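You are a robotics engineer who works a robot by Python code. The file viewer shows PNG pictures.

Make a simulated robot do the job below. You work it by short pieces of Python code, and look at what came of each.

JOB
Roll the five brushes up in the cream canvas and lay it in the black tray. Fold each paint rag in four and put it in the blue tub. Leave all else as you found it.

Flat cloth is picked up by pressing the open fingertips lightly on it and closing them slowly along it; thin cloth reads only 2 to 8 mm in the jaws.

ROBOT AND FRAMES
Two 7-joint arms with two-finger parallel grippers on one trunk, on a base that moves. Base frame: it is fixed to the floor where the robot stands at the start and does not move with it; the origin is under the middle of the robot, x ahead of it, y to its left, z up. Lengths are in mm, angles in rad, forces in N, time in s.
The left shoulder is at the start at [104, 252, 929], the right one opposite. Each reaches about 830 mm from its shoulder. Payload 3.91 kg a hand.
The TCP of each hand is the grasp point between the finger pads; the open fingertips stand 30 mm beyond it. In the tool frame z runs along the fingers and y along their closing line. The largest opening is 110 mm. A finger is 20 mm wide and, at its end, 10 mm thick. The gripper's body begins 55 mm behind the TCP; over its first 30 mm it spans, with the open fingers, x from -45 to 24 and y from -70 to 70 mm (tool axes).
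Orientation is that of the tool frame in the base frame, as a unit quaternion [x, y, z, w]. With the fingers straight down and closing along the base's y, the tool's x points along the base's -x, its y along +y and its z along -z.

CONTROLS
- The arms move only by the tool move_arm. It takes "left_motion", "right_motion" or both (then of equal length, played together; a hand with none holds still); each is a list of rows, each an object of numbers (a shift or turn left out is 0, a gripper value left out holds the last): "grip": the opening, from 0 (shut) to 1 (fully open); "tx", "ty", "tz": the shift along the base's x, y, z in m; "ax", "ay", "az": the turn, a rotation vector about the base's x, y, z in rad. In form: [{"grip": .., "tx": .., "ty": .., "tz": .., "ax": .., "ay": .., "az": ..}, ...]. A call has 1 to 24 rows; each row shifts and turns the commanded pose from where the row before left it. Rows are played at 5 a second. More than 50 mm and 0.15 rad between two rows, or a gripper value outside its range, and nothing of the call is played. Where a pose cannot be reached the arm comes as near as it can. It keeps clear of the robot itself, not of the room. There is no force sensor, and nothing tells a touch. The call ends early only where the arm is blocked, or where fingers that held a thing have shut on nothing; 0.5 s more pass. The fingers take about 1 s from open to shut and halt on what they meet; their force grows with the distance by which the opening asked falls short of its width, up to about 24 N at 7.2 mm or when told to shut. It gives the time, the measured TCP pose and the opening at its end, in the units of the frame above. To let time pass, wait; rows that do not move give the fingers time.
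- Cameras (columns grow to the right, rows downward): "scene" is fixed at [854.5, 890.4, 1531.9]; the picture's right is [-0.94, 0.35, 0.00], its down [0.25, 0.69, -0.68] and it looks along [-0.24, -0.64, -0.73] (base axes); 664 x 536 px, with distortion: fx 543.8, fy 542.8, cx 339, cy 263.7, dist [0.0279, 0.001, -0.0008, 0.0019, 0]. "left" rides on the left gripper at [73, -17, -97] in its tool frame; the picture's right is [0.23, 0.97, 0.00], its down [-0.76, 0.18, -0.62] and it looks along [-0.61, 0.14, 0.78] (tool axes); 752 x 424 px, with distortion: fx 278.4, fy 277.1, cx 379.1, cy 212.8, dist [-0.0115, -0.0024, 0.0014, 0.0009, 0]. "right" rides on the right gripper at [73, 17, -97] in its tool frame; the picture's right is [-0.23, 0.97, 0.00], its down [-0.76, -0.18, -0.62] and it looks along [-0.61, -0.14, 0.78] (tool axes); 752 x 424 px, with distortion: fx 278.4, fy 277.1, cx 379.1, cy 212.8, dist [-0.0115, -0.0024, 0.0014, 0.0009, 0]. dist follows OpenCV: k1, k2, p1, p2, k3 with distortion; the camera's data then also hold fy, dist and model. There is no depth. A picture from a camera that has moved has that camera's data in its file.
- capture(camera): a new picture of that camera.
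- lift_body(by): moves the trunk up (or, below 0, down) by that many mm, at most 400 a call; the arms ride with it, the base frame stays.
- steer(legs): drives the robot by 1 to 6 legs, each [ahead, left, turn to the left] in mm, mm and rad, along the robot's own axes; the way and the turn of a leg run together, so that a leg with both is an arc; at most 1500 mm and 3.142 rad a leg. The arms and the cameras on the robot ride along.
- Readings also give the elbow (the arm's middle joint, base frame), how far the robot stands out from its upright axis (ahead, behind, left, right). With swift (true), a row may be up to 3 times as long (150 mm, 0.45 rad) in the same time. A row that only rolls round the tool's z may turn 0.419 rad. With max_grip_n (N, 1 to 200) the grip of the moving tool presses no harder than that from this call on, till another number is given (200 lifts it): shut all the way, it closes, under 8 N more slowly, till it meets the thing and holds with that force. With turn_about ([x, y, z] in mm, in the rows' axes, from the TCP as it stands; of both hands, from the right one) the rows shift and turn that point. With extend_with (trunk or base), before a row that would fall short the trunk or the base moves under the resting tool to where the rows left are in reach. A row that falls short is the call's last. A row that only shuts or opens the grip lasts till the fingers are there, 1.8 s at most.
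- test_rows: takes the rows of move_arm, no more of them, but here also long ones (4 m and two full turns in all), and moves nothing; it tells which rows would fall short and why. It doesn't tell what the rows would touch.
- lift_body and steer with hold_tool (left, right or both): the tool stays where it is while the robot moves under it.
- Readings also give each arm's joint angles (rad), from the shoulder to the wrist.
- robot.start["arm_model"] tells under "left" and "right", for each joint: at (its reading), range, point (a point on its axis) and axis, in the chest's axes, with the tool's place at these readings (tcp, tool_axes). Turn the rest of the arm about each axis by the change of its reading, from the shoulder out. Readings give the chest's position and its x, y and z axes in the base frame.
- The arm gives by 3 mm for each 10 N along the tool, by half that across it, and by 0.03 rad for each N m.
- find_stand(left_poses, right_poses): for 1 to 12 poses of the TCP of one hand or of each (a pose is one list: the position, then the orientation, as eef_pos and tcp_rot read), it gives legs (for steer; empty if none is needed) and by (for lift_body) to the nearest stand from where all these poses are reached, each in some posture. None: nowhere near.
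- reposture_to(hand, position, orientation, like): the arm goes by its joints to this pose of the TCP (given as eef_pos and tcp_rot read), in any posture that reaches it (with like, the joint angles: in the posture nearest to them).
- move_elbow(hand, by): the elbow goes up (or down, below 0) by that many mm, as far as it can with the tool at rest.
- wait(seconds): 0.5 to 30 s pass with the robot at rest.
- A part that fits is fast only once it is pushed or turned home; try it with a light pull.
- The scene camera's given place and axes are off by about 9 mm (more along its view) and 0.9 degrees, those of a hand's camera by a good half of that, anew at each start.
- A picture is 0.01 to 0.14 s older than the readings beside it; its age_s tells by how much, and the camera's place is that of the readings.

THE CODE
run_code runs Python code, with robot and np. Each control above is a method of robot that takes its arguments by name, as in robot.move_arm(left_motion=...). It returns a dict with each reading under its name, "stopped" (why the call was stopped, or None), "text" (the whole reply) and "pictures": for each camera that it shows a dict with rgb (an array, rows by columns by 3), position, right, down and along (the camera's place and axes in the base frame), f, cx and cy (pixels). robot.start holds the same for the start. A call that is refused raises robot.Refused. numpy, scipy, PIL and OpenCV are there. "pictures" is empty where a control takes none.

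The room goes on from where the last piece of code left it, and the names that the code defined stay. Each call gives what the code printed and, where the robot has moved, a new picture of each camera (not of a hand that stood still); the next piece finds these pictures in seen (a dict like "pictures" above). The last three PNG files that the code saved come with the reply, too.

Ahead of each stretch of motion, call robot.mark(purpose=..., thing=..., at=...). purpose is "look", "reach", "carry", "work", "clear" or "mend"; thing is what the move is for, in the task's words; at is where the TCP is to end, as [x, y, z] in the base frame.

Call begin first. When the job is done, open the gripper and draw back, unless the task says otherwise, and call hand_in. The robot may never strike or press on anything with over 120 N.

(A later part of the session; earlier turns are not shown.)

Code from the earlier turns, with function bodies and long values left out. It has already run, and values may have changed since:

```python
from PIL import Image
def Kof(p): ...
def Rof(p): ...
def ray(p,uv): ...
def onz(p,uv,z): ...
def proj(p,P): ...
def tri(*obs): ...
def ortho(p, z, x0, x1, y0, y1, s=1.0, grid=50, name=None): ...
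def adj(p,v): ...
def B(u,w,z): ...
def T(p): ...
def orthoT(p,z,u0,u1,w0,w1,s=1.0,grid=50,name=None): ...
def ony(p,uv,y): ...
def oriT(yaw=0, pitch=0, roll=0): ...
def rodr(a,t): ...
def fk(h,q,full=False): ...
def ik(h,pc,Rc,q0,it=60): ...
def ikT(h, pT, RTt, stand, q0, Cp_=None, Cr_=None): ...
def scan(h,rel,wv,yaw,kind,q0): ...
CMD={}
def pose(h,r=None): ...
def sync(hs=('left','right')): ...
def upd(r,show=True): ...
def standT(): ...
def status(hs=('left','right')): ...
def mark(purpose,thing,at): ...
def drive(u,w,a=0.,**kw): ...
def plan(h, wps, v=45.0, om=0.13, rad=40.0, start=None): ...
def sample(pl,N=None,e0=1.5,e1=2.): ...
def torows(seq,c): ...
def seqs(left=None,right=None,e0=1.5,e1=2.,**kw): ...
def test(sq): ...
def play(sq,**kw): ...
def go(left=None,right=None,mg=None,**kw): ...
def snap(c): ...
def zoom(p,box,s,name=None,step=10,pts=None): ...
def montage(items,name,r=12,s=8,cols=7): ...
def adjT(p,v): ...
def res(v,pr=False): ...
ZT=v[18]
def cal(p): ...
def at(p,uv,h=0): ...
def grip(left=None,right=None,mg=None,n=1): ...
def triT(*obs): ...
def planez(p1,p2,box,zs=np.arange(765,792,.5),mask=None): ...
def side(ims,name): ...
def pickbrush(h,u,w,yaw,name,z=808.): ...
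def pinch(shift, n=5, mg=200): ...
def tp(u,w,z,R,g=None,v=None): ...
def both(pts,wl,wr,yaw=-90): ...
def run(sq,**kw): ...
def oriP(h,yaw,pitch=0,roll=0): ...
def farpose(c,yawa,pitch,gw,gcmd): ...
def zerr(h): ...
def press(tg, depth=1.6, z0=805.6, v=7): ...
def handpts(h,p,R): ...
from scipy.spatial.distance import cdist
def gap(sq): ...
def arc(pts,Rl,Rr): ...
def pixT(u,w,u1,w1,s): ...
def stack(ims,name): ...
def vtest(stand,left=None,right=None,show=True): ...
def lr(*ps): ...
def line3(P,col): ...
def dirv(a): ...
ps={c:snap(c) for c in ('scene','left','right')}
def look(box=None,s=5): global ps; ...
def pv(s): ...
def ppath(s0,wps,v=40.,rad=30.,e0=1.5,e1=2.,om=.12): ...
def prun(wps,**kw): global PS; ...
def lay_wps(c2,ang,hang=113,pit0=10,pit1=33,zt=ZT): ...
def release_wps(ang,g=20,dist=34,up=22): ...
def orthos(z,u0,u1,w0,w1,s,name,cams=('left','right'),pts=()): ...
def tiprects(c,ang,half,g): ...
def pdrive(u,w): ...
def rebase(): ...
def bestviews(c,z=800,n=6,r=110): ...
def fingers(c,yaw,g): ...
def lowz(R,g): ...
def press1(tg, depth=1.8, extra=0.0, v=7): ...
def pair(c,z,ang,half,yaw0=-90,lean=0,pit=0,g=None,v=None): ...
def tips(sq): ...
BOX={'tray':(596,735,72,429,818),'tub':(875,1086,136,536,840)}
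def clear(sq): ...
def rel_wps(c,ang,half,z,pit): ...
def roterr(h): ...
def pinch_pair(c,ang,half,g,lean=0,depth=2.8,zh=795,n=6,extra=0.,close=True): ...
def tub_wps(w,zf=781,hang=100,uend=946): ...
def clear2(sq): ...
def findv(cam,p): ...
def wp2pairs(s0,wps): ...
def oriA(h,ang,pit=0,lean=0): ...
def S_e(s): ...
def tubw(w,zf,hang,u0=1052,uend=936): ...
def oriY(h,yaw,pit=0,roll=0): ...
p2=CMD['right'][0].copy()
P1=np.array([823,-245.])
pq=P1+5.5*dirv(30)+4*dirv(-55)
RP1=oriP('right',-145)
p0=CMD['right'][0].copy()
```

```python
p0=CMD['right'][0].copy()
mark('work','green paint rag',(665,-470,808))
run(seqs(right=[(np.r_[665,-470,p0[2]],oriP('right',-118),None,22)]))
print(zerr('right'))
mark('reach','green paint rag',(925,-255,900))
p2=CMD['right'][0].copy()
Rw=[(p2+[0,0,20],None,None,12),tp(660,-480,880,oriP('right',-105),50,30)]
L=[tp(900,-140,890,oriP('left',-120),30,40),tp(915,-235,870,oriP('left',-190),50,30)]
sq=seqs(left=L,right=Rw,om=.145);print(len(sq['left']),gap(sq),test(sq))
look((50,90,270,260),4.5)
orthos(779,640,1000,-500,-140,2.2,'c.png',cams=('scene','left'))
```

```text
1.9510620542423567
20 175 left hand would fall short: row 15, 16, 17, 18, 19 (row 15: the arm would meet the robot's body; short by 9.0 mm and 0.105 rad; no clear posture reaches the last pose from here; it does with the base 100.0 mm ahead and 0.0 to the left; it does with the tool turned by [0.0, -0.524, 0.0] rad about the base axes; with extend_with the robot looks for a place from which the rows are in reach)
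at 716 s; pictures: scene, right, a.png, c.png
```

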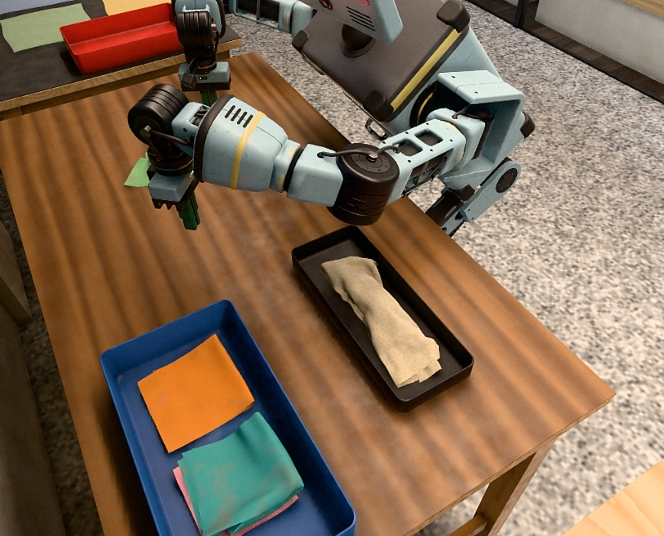

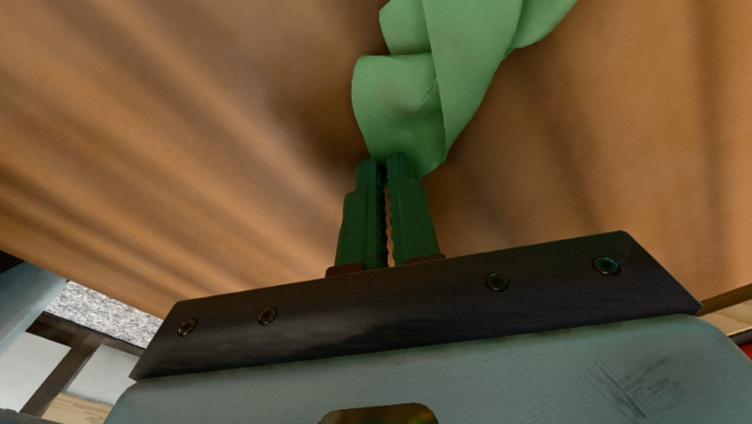

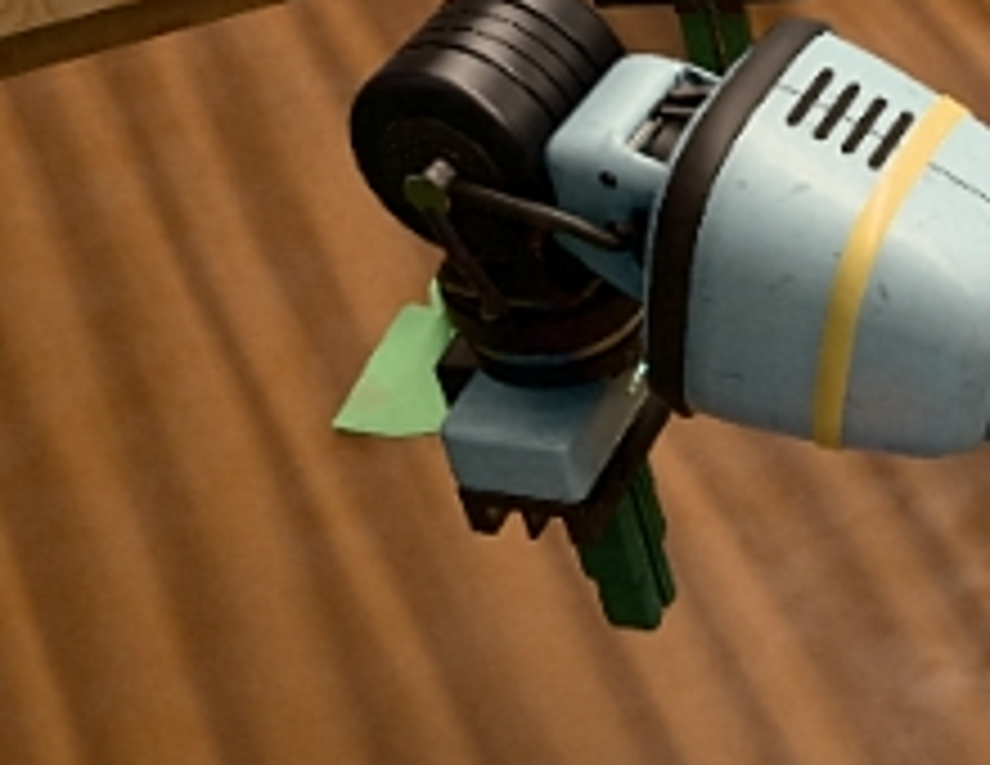

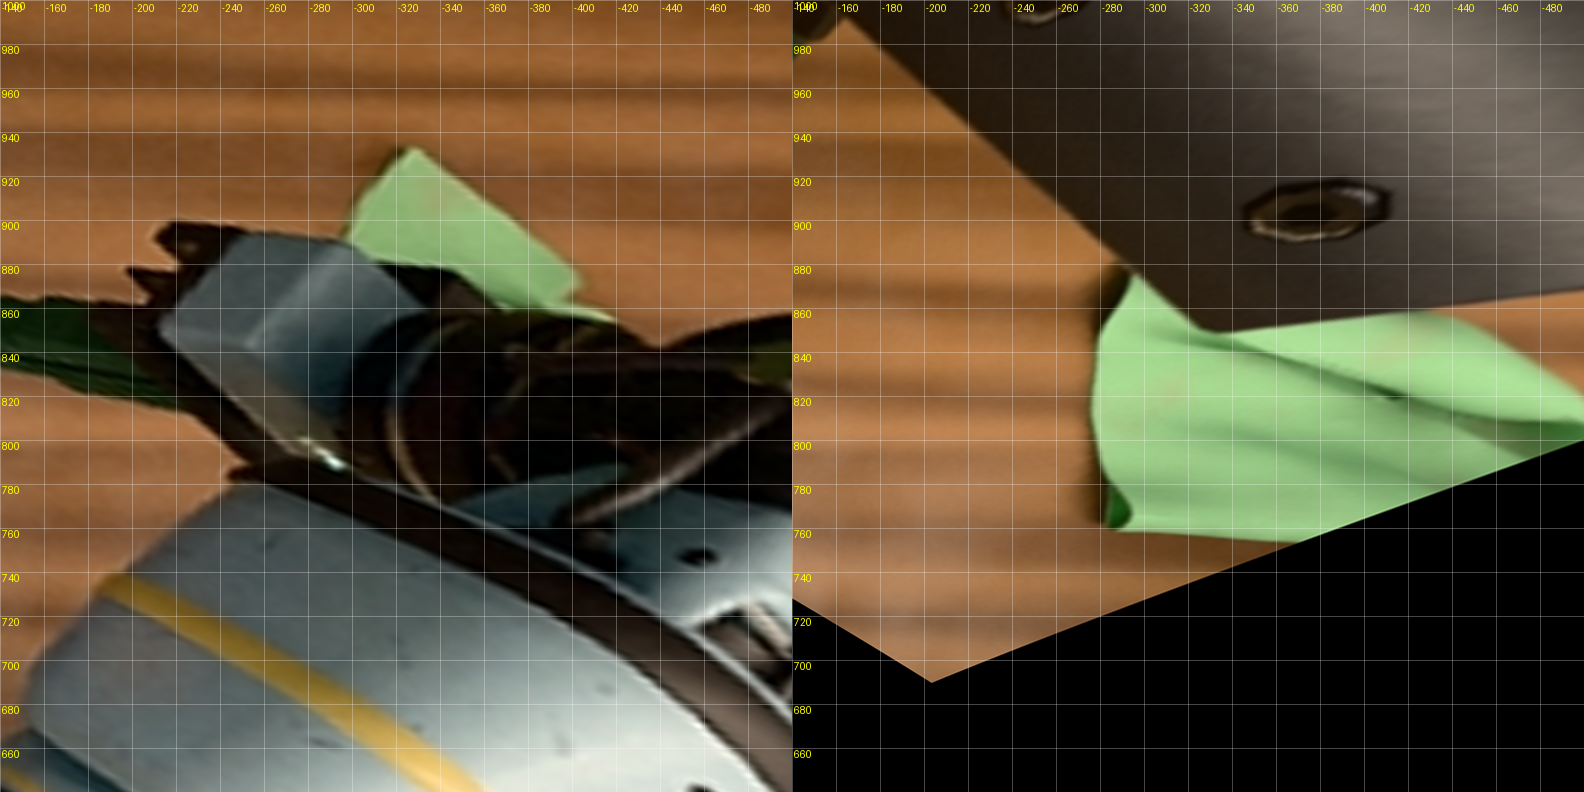

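```python
P3=np.array([934,-327.]);c3=P3+37*dirv(-129)+10*dirv(141)
for st in [(238,-195.6),(240,-270),(240,-330)]:
  for ln in (-10,-20):
    Ls=[tp(880,-160,900,oriA('left',-40,0,0)),tp(c3[0]-10,c3[1]+15,850,oriA('left',-129,0,ln)),tp(*c3,778,oriA('left',-129,0,ln)),tp(880,-300,900,oriA('left',-100,0,ln/2)),tp(830,-180,980,oriA('left',-50)),tp(790,-80,960,oriA('left',0))]
    Rs_=[tp(660,-490,880,oriP('right',-105))]*6
    vtest(st,left=Ls,right=Rs_)
```

```text
(238, -195.6) gaps [253, 103, 124, 106, 197, 283] -> left hand would fall short: row 2, 3, 4, 5 (row 2: the arm would meet the robot's body; short by 96.0 mm and 0.838 rad; another posture of the arm reaches the last pose; with extend_with the robot looks for a place from which the rows are in reach)
(238, -195.6) gaps [253, 105, 114, 98, 197, 283] -> left hand would fall short: row 2, 3, 4, 5 (row 2: the arm would meet the robot's body; short by 21.0 mm and 0.192 rad; another posture of the arm reaches the last pose; with extend_with the robot looks for a place from which the rows are in reach)
(240, -270) gaps [253, 103, 124, 106, 197, 283] -> every row is in reach
(240, -270) gaps [253, 105, 114, 98, 197, 283] -> every row is in reach
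(240, -330) gaps [253, 103, 124, 106, 197, 283] -> every row is in reach
(240, -330) gaps [253, 105, 114, 98, 197, 283] -> every row is in reach
at 716 s; pictures: scene
```

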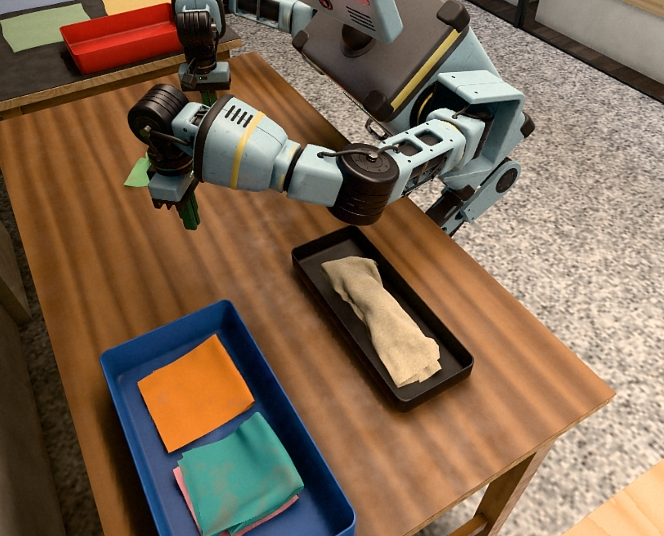

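```python
mark('clear','green paint rag',(660,-440,900))
p2=CMD['right'][0].copy()
run(seqs(right=[(p2+[0,0,22],None,None,14),tp(650,-430,875,oriP('right',-105),50,32)]))
mark('reach','green paint rag',(*c3,850))
r=drive(236,-300);print(r['stopped'])
R3=oriA('left',-129,0,-8)
sq=seqs(left=[tp(885,-250,880,oriA('left',-40,0,0),30,40),tp(*c3,822,R3,52,30)],om=.15);print(len(sq['left']),gap(sq))
run(sq);status()
look((50,90,270,260),4.5)
orthos(779,640,1000,-540,-200,2.3,'c.png',cams=('left','right'),pts=fingers(c3,-219,52))
```

```text
None
23 144
left at [ 899.7 -347.2  851.6] err [ 0.2 -0.2 -0.1] rot err [ 0.002 -0.001  0.001] w 51.0 q [ 2.4  -0.11 -1.42  0.76  1.53 -1.63 -2.94] elb [ 662. -118.  981.]
right at [ 648.5 -536.8  904.8] err [-0.  -0.2  0.1] rot err [-0.003  0.001  0.   ] w 50.4 q [ 2.61  0.95 -1.42  2.17 -1.14  1.81 -0.03] elb [ 536. -811. 1010.]
t 724.9 stand [ 232.722 -303.652   -0.009] chest [ 322.5 -303.4  943.5]
at 725 s; pictures: scene, right, left, a.png, c.png
```

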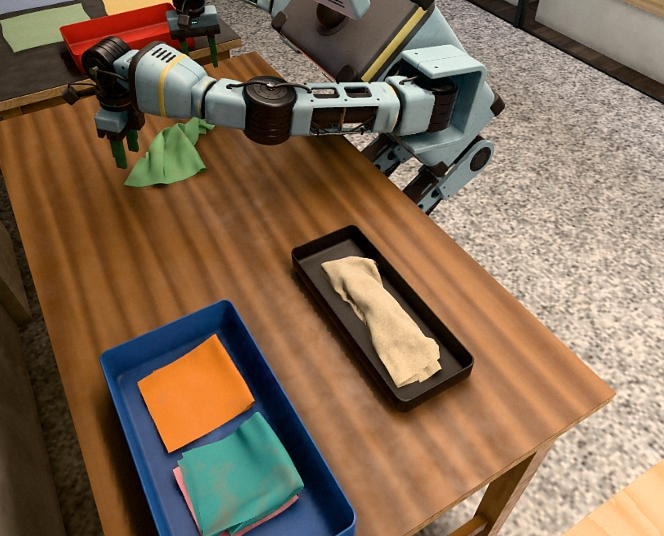

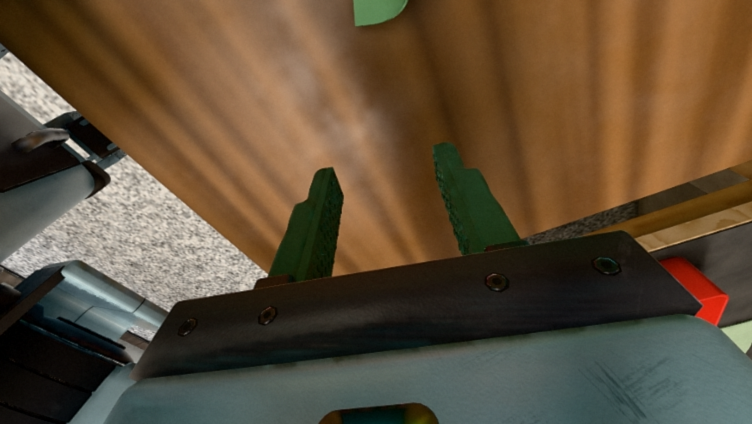

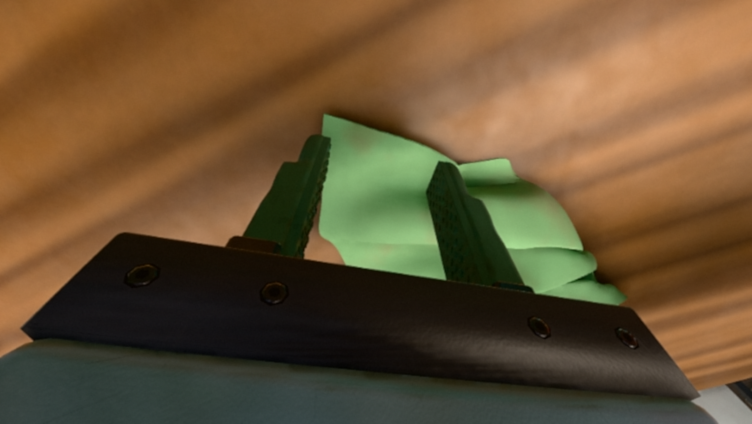

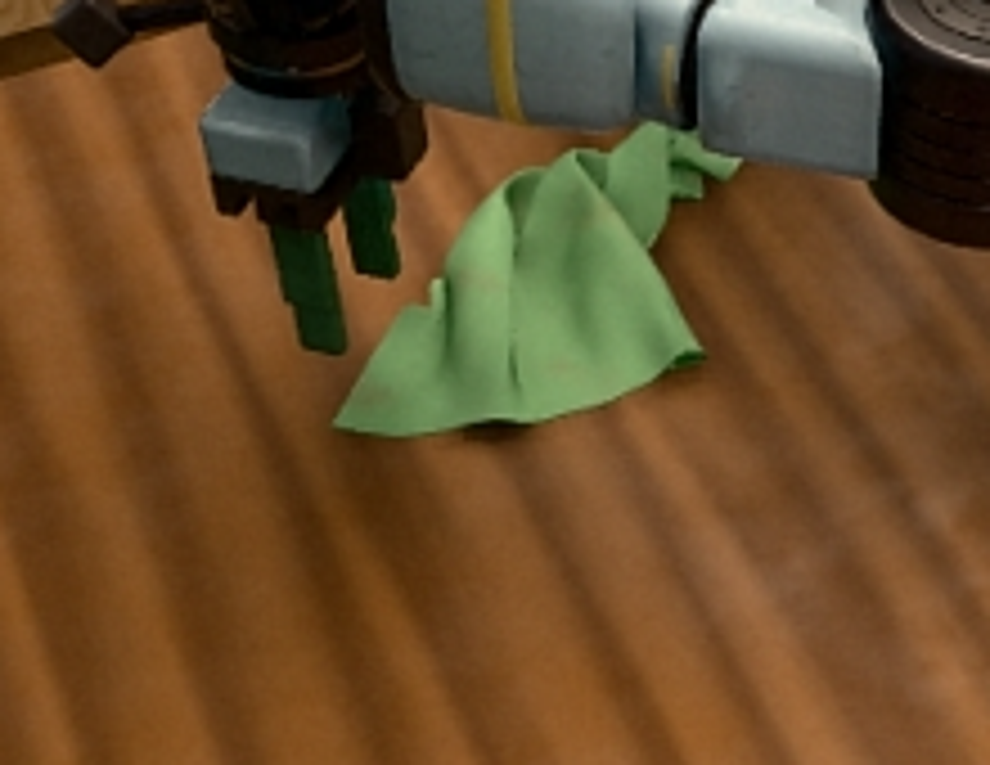

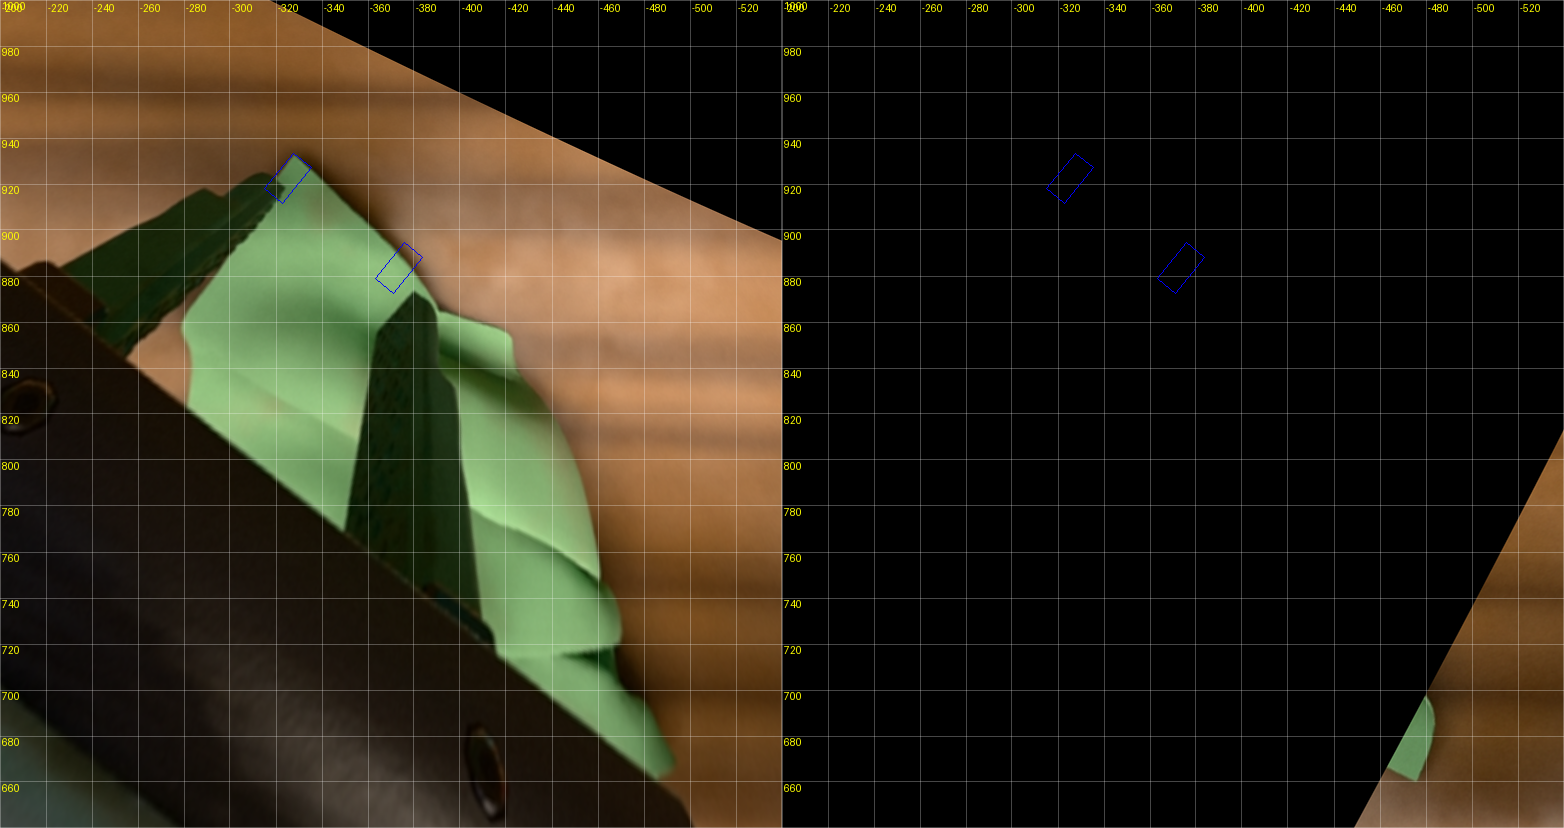

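```python
P3=np.array([934,-328.]);c3=P3+34*dirv(-132)+9*dirv(138);R3=oriA('left',-132,0,-6)
mark('reach','green paint rag',(*c3,808))
run(seqs(left=[tp(*c3,799,R3,49,20)]))
press1({'left':(*c3,R3,49)},depth=2.7,extra=-1)
pinch({'left':(0,0,0)},n=6);status(('left',))
look();zoom(ps['left'],(230,60,600,300),3,'b.png',step=0)
```

```text
give {'left': 0.8} z {'left': 807.7}
give {'left': 2.3} z {'left': 807.3}
left at [ 901.4 -344.3  807. ] err [-0.7  1.1  3. ] rot err [-0.004  0.001  0.014] w 2.7 q [ 2.33 -0.11 -1.44  0.76  1.5  -1.6  -3.  ] elb [ 666. -118.  956.]
t 730.1 stand [ 232.722 -303.652   -0.009] chest [ 322.3 -303.3  943.5]
at 730 s; pictures: scene, left, b.png
```

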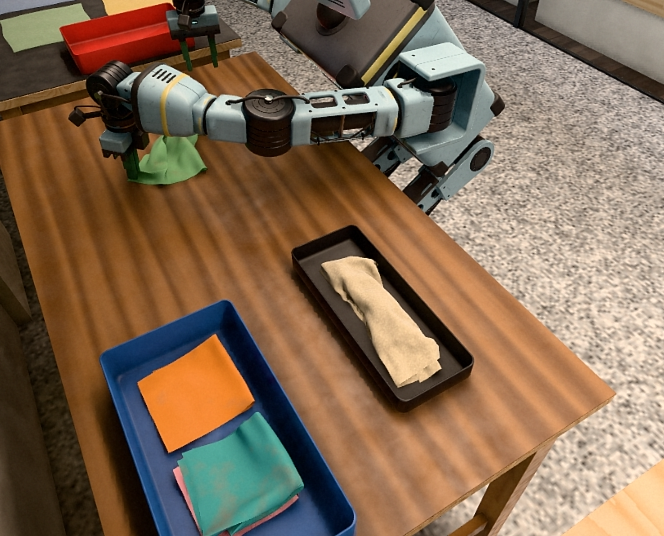

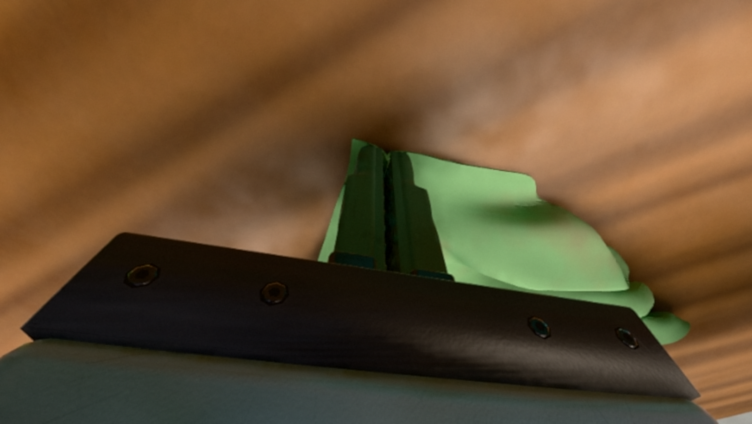

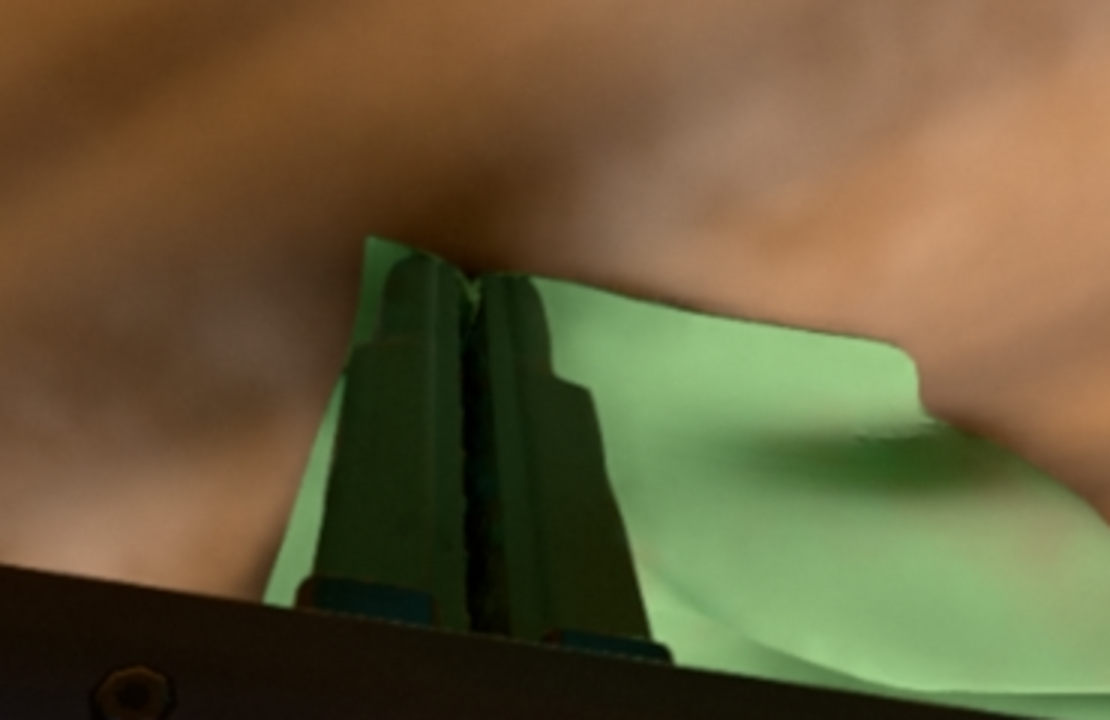

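```python
mark('work','green paint rag',(915,-290,955))
sq=seqs(left=[tp(904,-342,815,oriA('left',-128,0,-8),0,18),tp(915,-290,928,oriA('left',-100,0,-12),0,26)]);run(sq);status(('left',))
look((70,70,270,230),5);stack([Image.fromarray(ps[c]['rgb']) for c in ('left','right')],'b.png')
```

```text
left at [ 908.  -288.1  958.7] err [-0.8  1.1  1.4] rot err [-0.005 -0.004  0.008] w 2.7 q [ 2.56 -0.01 -1.37  0.78  1.51 -1.76 -2.5 ] elb [ 654.  -87. 1036.]
t 732.4 stand [ 232.623 -303.634   -0.009] chest [ 322.5 -303.4  943.9]
at 733 s; pictures: scene, left, a.png, b.png
```

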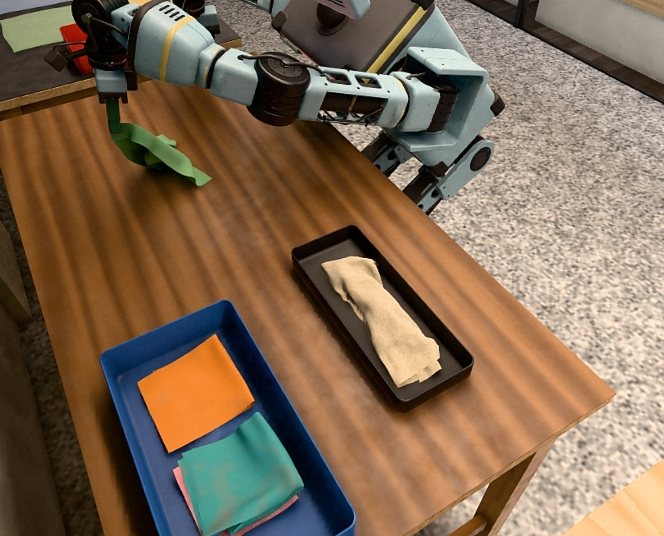

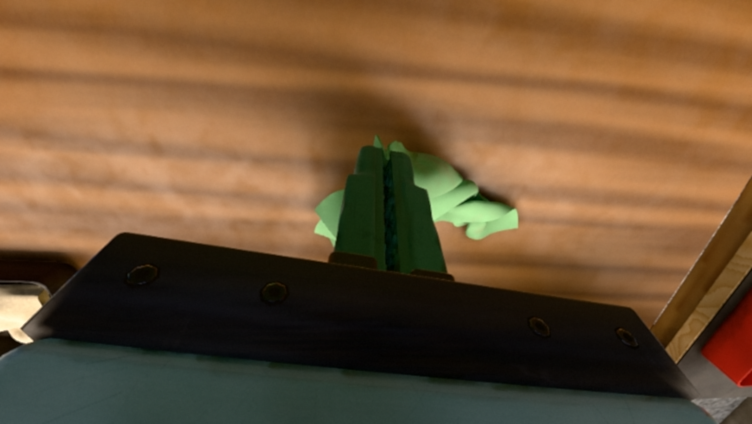

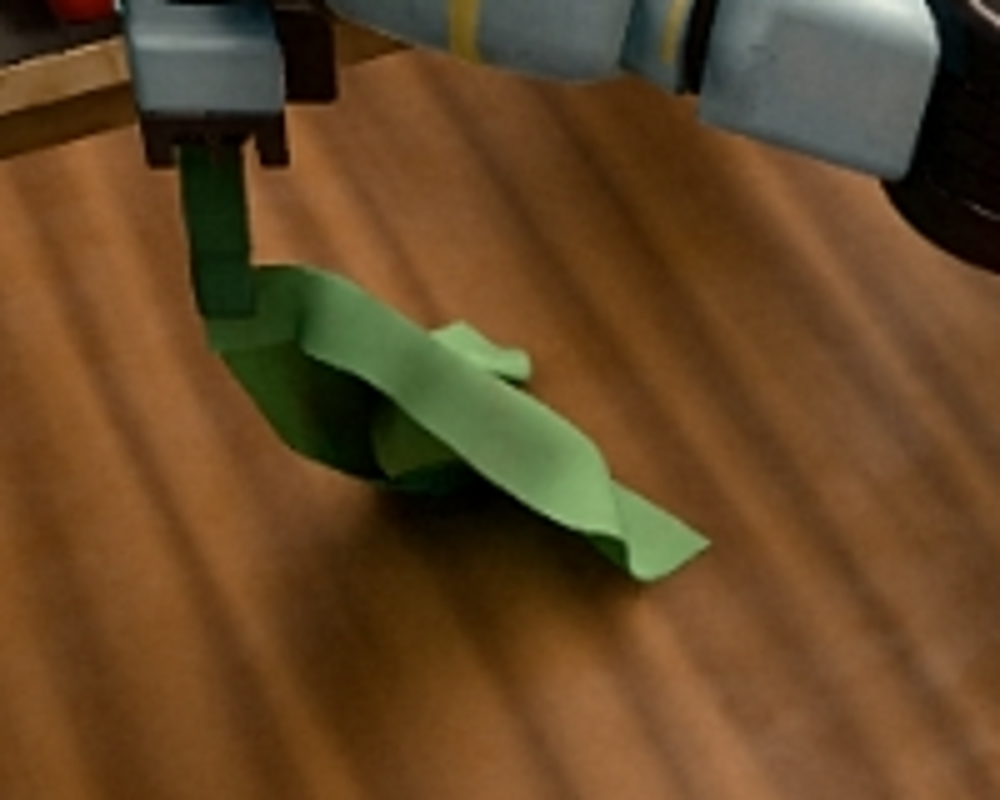

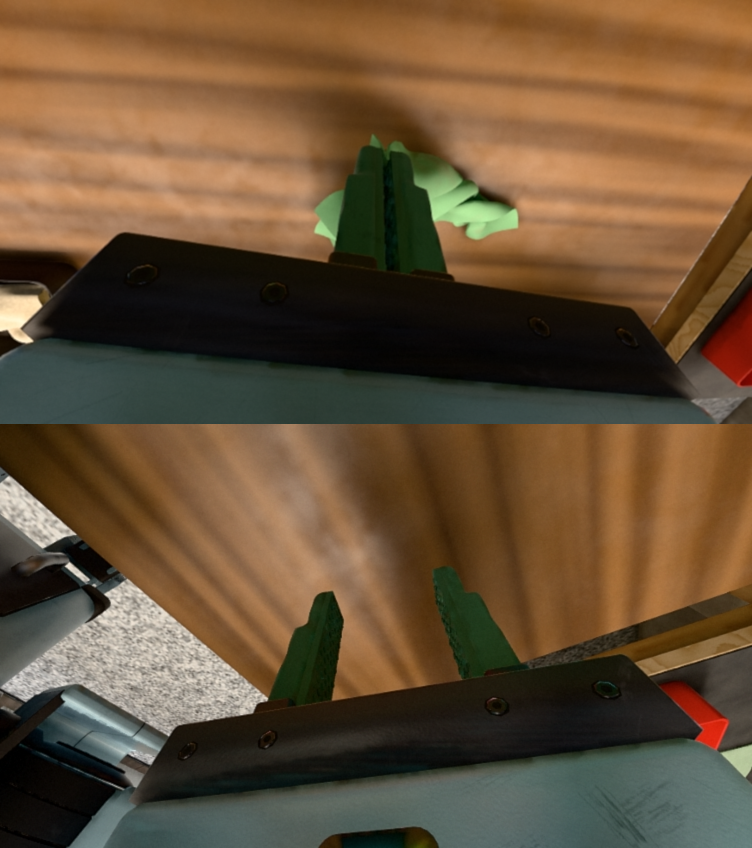

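```python
status()
look((130,90,310,260),5)
```

```text
left at [ 908.  -288.1  958.7] err [-0.8  1.1  1.4] rot err [-0.005 -0.004  0.008] w 2.7 q [ 2.56 -0.01 -1.37  0.78  1.51 -1.76 -2.5 ] elb [ 654.  -87. 1036.]
right at [ 648.6 -536.7  904.7] err [ 0.1 -0.1  0. ] rot err [0. 0. 0.] w 50.4 q [ 2.61  0.95 -1.41  2.17 -1.14  1.81 -0.03] elb [ 537. -811. 1009.]
t 732.4 stand [ 232.623 -303.634   -0.009] chest [ 322.5 -303.4  943.9]
at 733 s; pictures: a.png
```

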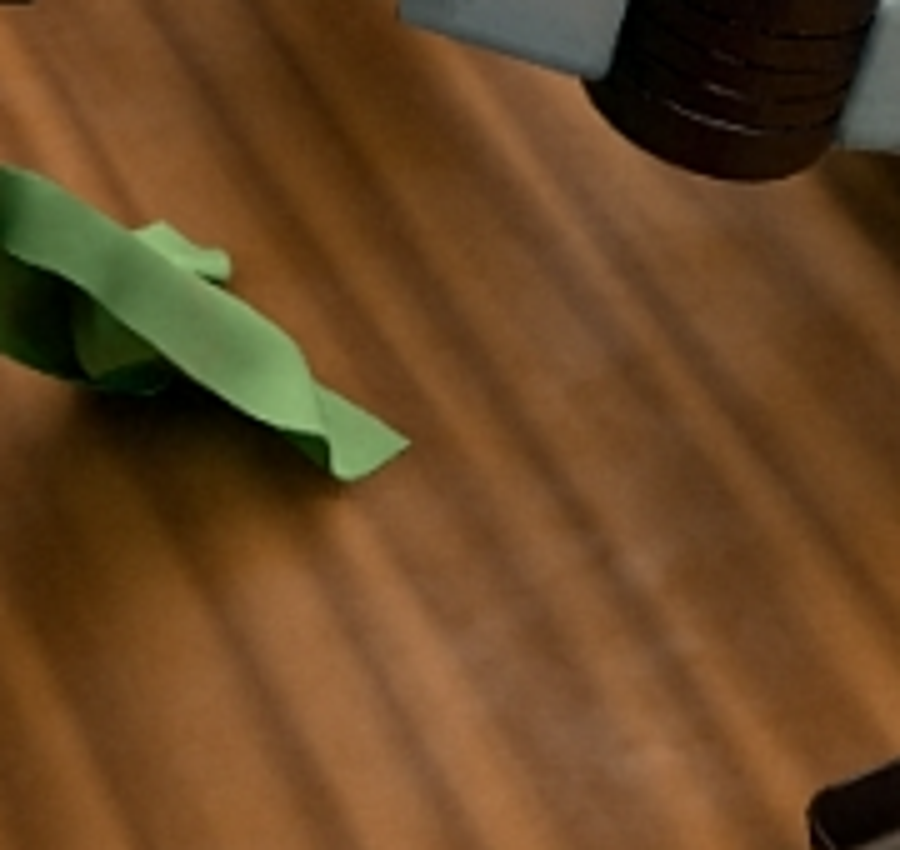

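```python
zoom(ps['scene'],(60,60,360,300),3,'a.png',step=0)
side([Image.fromarray(ps['left']['rgb']),Image.fromarray(ps['right']['rgb'])],'b.png')
orthos(ZT+2,620,900,-480,-200,3,'c.png',cams=('scene','right'))
for uv in ((212,178.5),(199,186),(192,166),(175,141),(162,134)):
    print(uv,at(ps['scene'],uv,2))
```

```text
(212, 178.5) [ 762.  -244.7  779.4]
(199, 186) [ 795.7 -235.2  779.4]
(192, 166) [ 783.4 -310.1  779.4]
(175, 141) [ 783.3 -422.8  779.4]
(162, 134) [ 800.2 -466.8  779.4]
at 733 s; pictures: a.png, b.png, c.png
```

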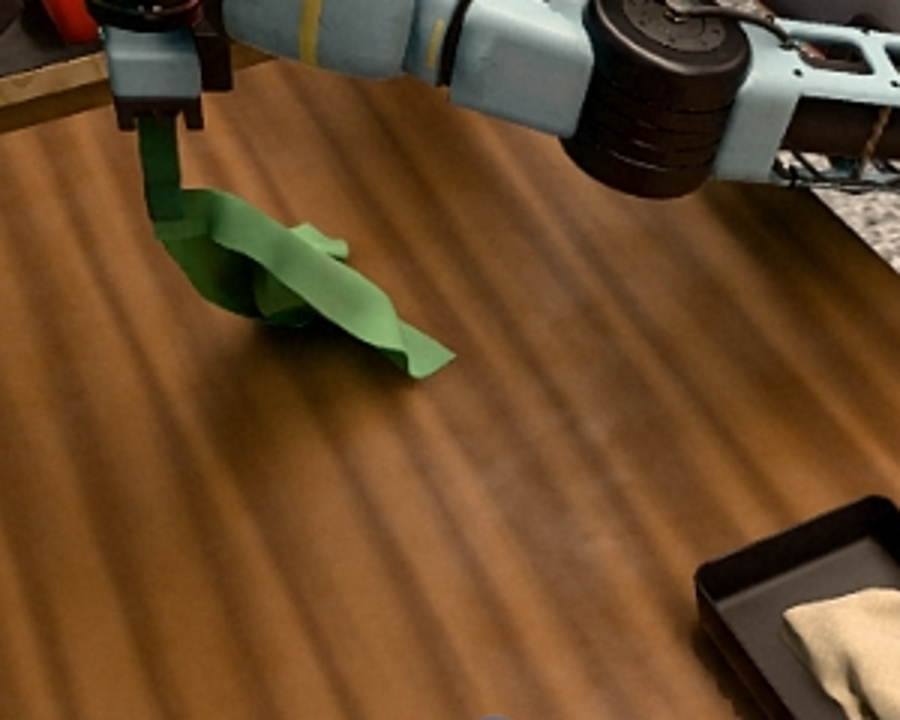

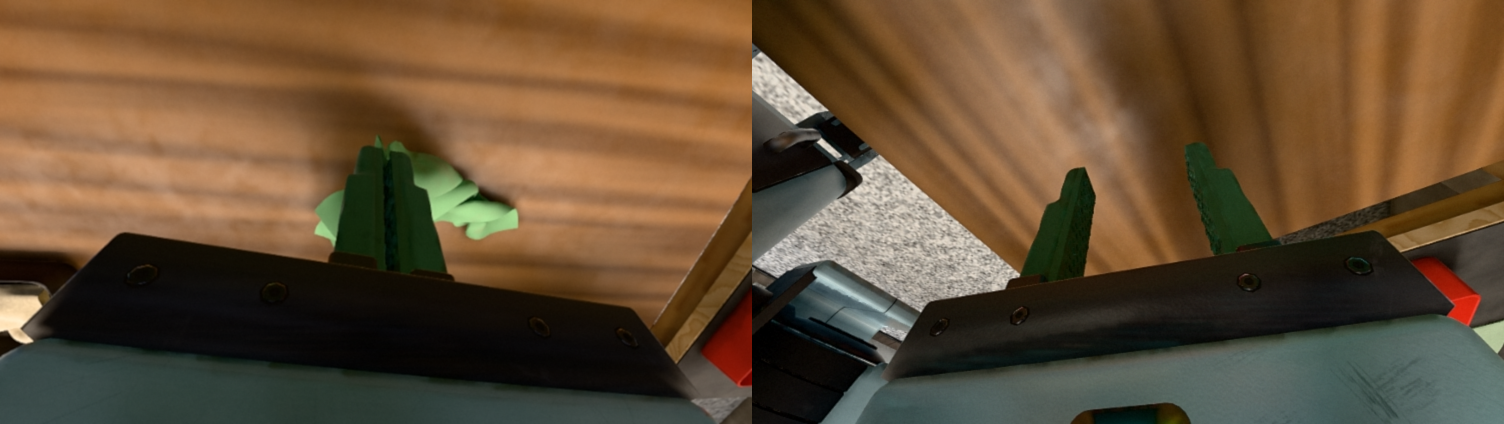

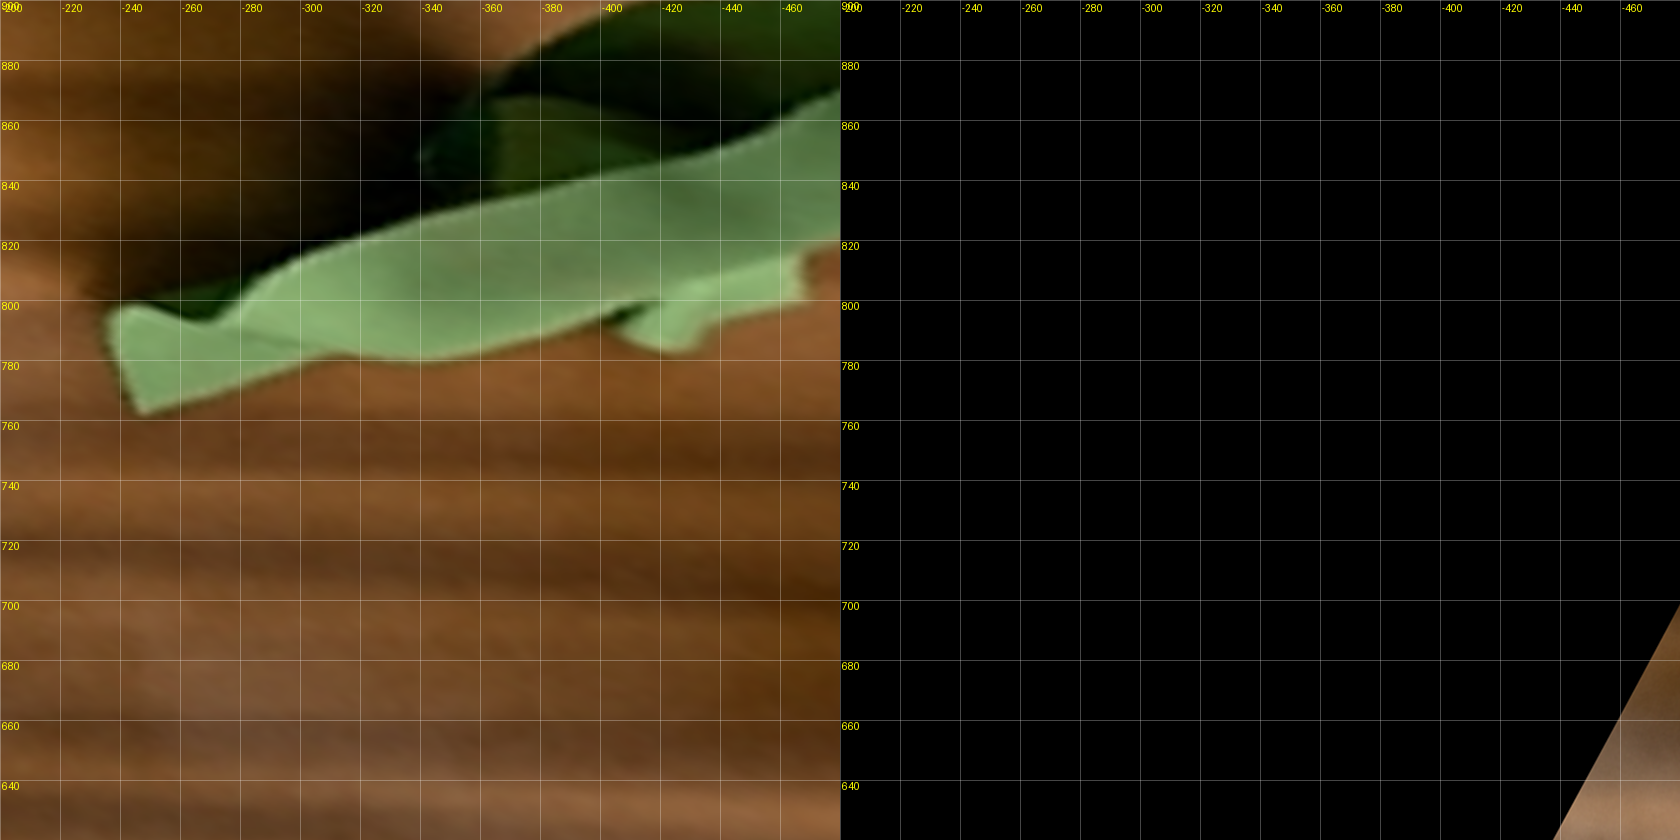

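```python
a=zoom(ps['scene'],(100,110,230,200),8,None,step=10)
b=zoom(ps['left'],(300,120,530,260),5,None,step=20)
stack([a,b],'a.png')
orthos(ZT+2,660,960,-480,-180,3,'c.png',cams=('left',))
print(BOX)
```

```text
{'tray': (596, 735, 72, 429, 818), 'tub': (875, 1086, 136, 536, 840)}
at 733 s; pictures: a.png, c.png
```

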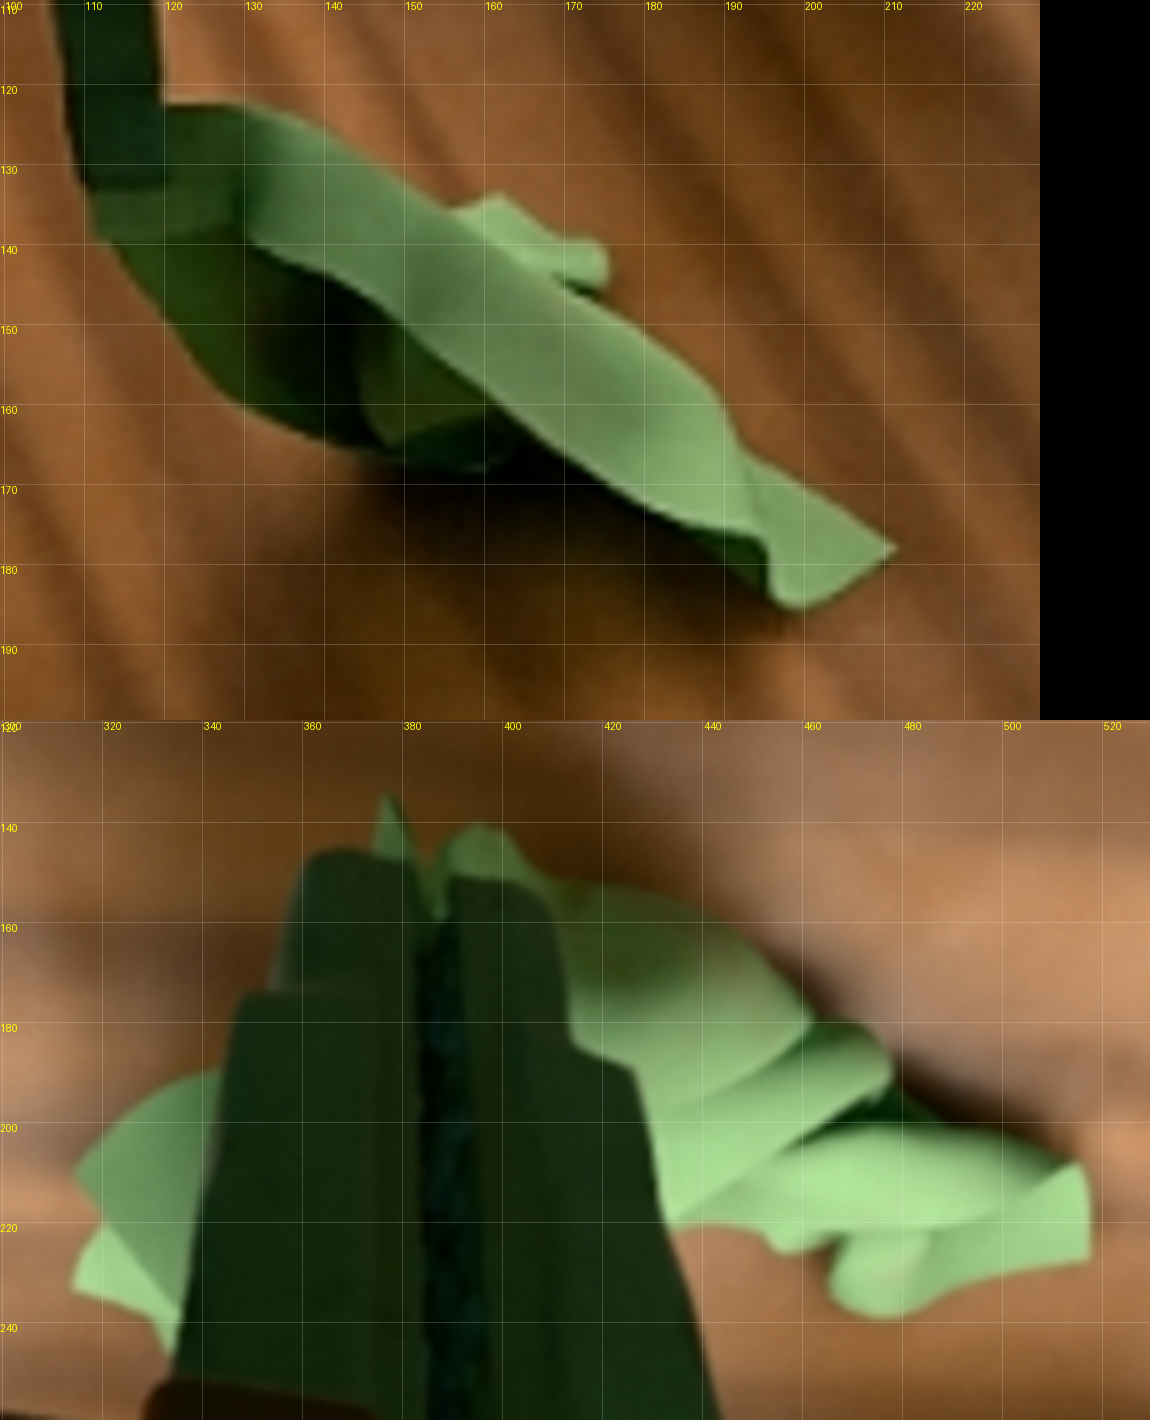

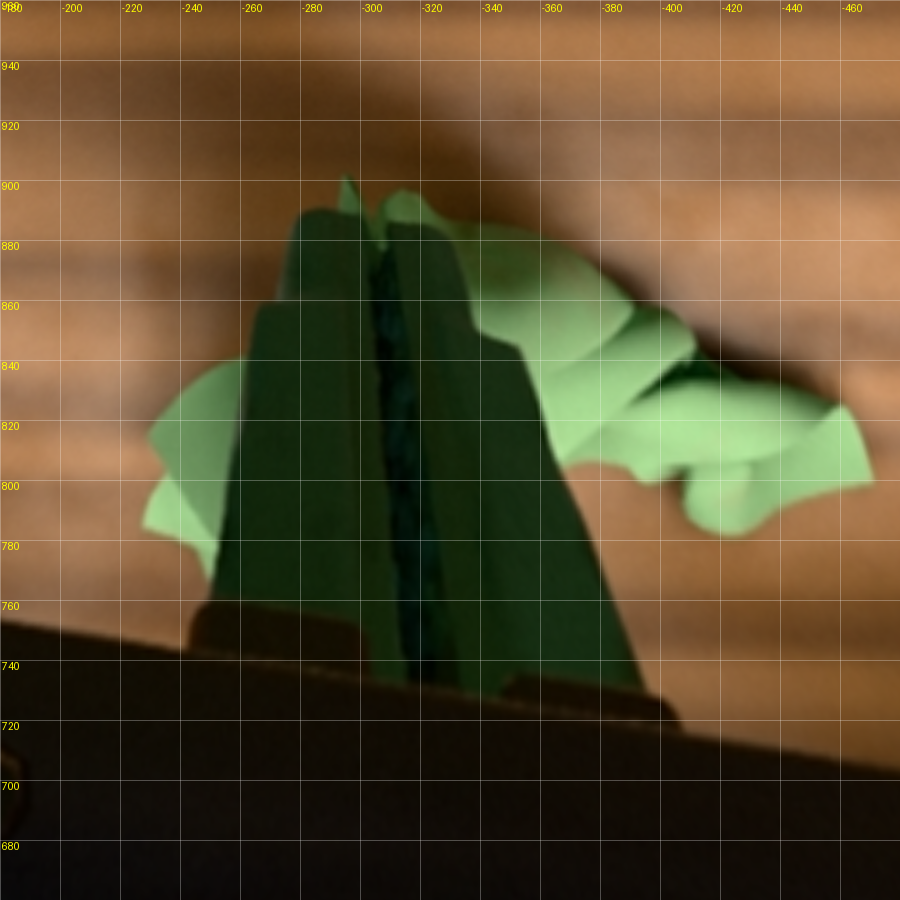

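```python
print(triT((ps['scene'],(211.5,178)),(ps['left'],(333,247))))
print(triT((ps['scene'],(198,185)),(ps['left'],(314,232))))
print(triT((ps['scene'],(194,176.5)),(ps['left'],(314.5,211))))
RL=oriA('left',-84,0,-12);RR=oriA('right',-72,0,16)
Lw=[tp(948,-222,930,RL,None,16)]
Rw=[tp(690,-380,870,oriA('right',-50,0,10),50),tp(742,-290,835,RR,50,25)]
sq=seqs(left=Lw,right=Rw,v=40)
print(len(sq['left']),test(sq),gap(sq),clear(sq))
print(cdist(handpts('left',*Lw[0][:2]),handpts('right',*tp(778,-276,777,RR)[:2])).min())
```

```text
(array([ 762.8, -249.1,  776.8]), [1.3, 1.3])
(array([ 796. , -228.9,  789.7]), [3.2, 3.2])
(array([ 811.6, -233.8,  802.2]), [12.0, 12.0])
11 every row is in reach 96 {'table': 127, 'tray': 314, 'tub': 338}
86.33332916782548
at 733 s; pictures: scene
```

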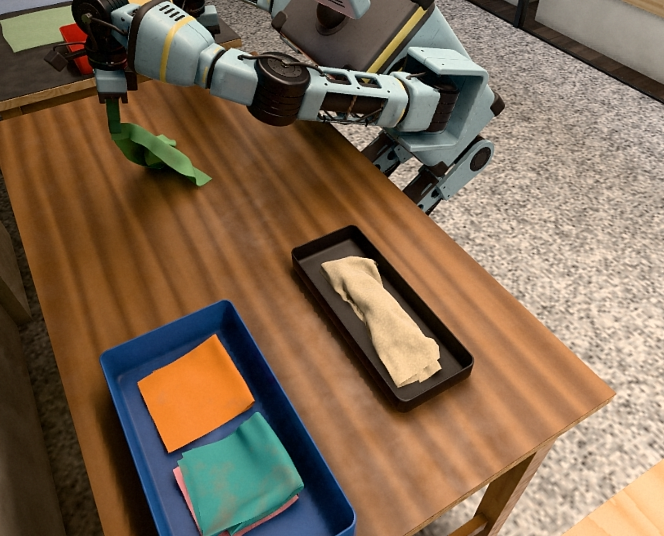

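```python
mark('reach','green paint rag (second corner)',(742,-290,865))
run(sq);status()
look((130,90,310,260),5)
orthos(ZT+2,680,900,-400,-160,3.5,'c.png',cams=('scene','right'))
```

```text
left at [ 941.5 -221.7  960.8] err [-0.3  1.2  1.5] rot err [ 0.001 -0.003  0.008] w 2.7 q [ 2.58  0.01 -1.39  0.62  1.45 -1.78 -2.42] elb [ 655.  -78. 1036.]
right at [ 733.7 -292.3  863.9] err [-0.4  0.4  0.1] rot err [-0.002  0.003 -0.004] w 50.4 q [ 2.63  0.26 -1.61  1.81 -1.47  1.44  1.24] elb [ 644. -614. 1046.]
t 735.7 stand [ 232.623 -303.634   -0.009] chest [ 323.1 -303.6  941.1]
at 736 s; pictures: scene, right, left, a.png, c.png
```

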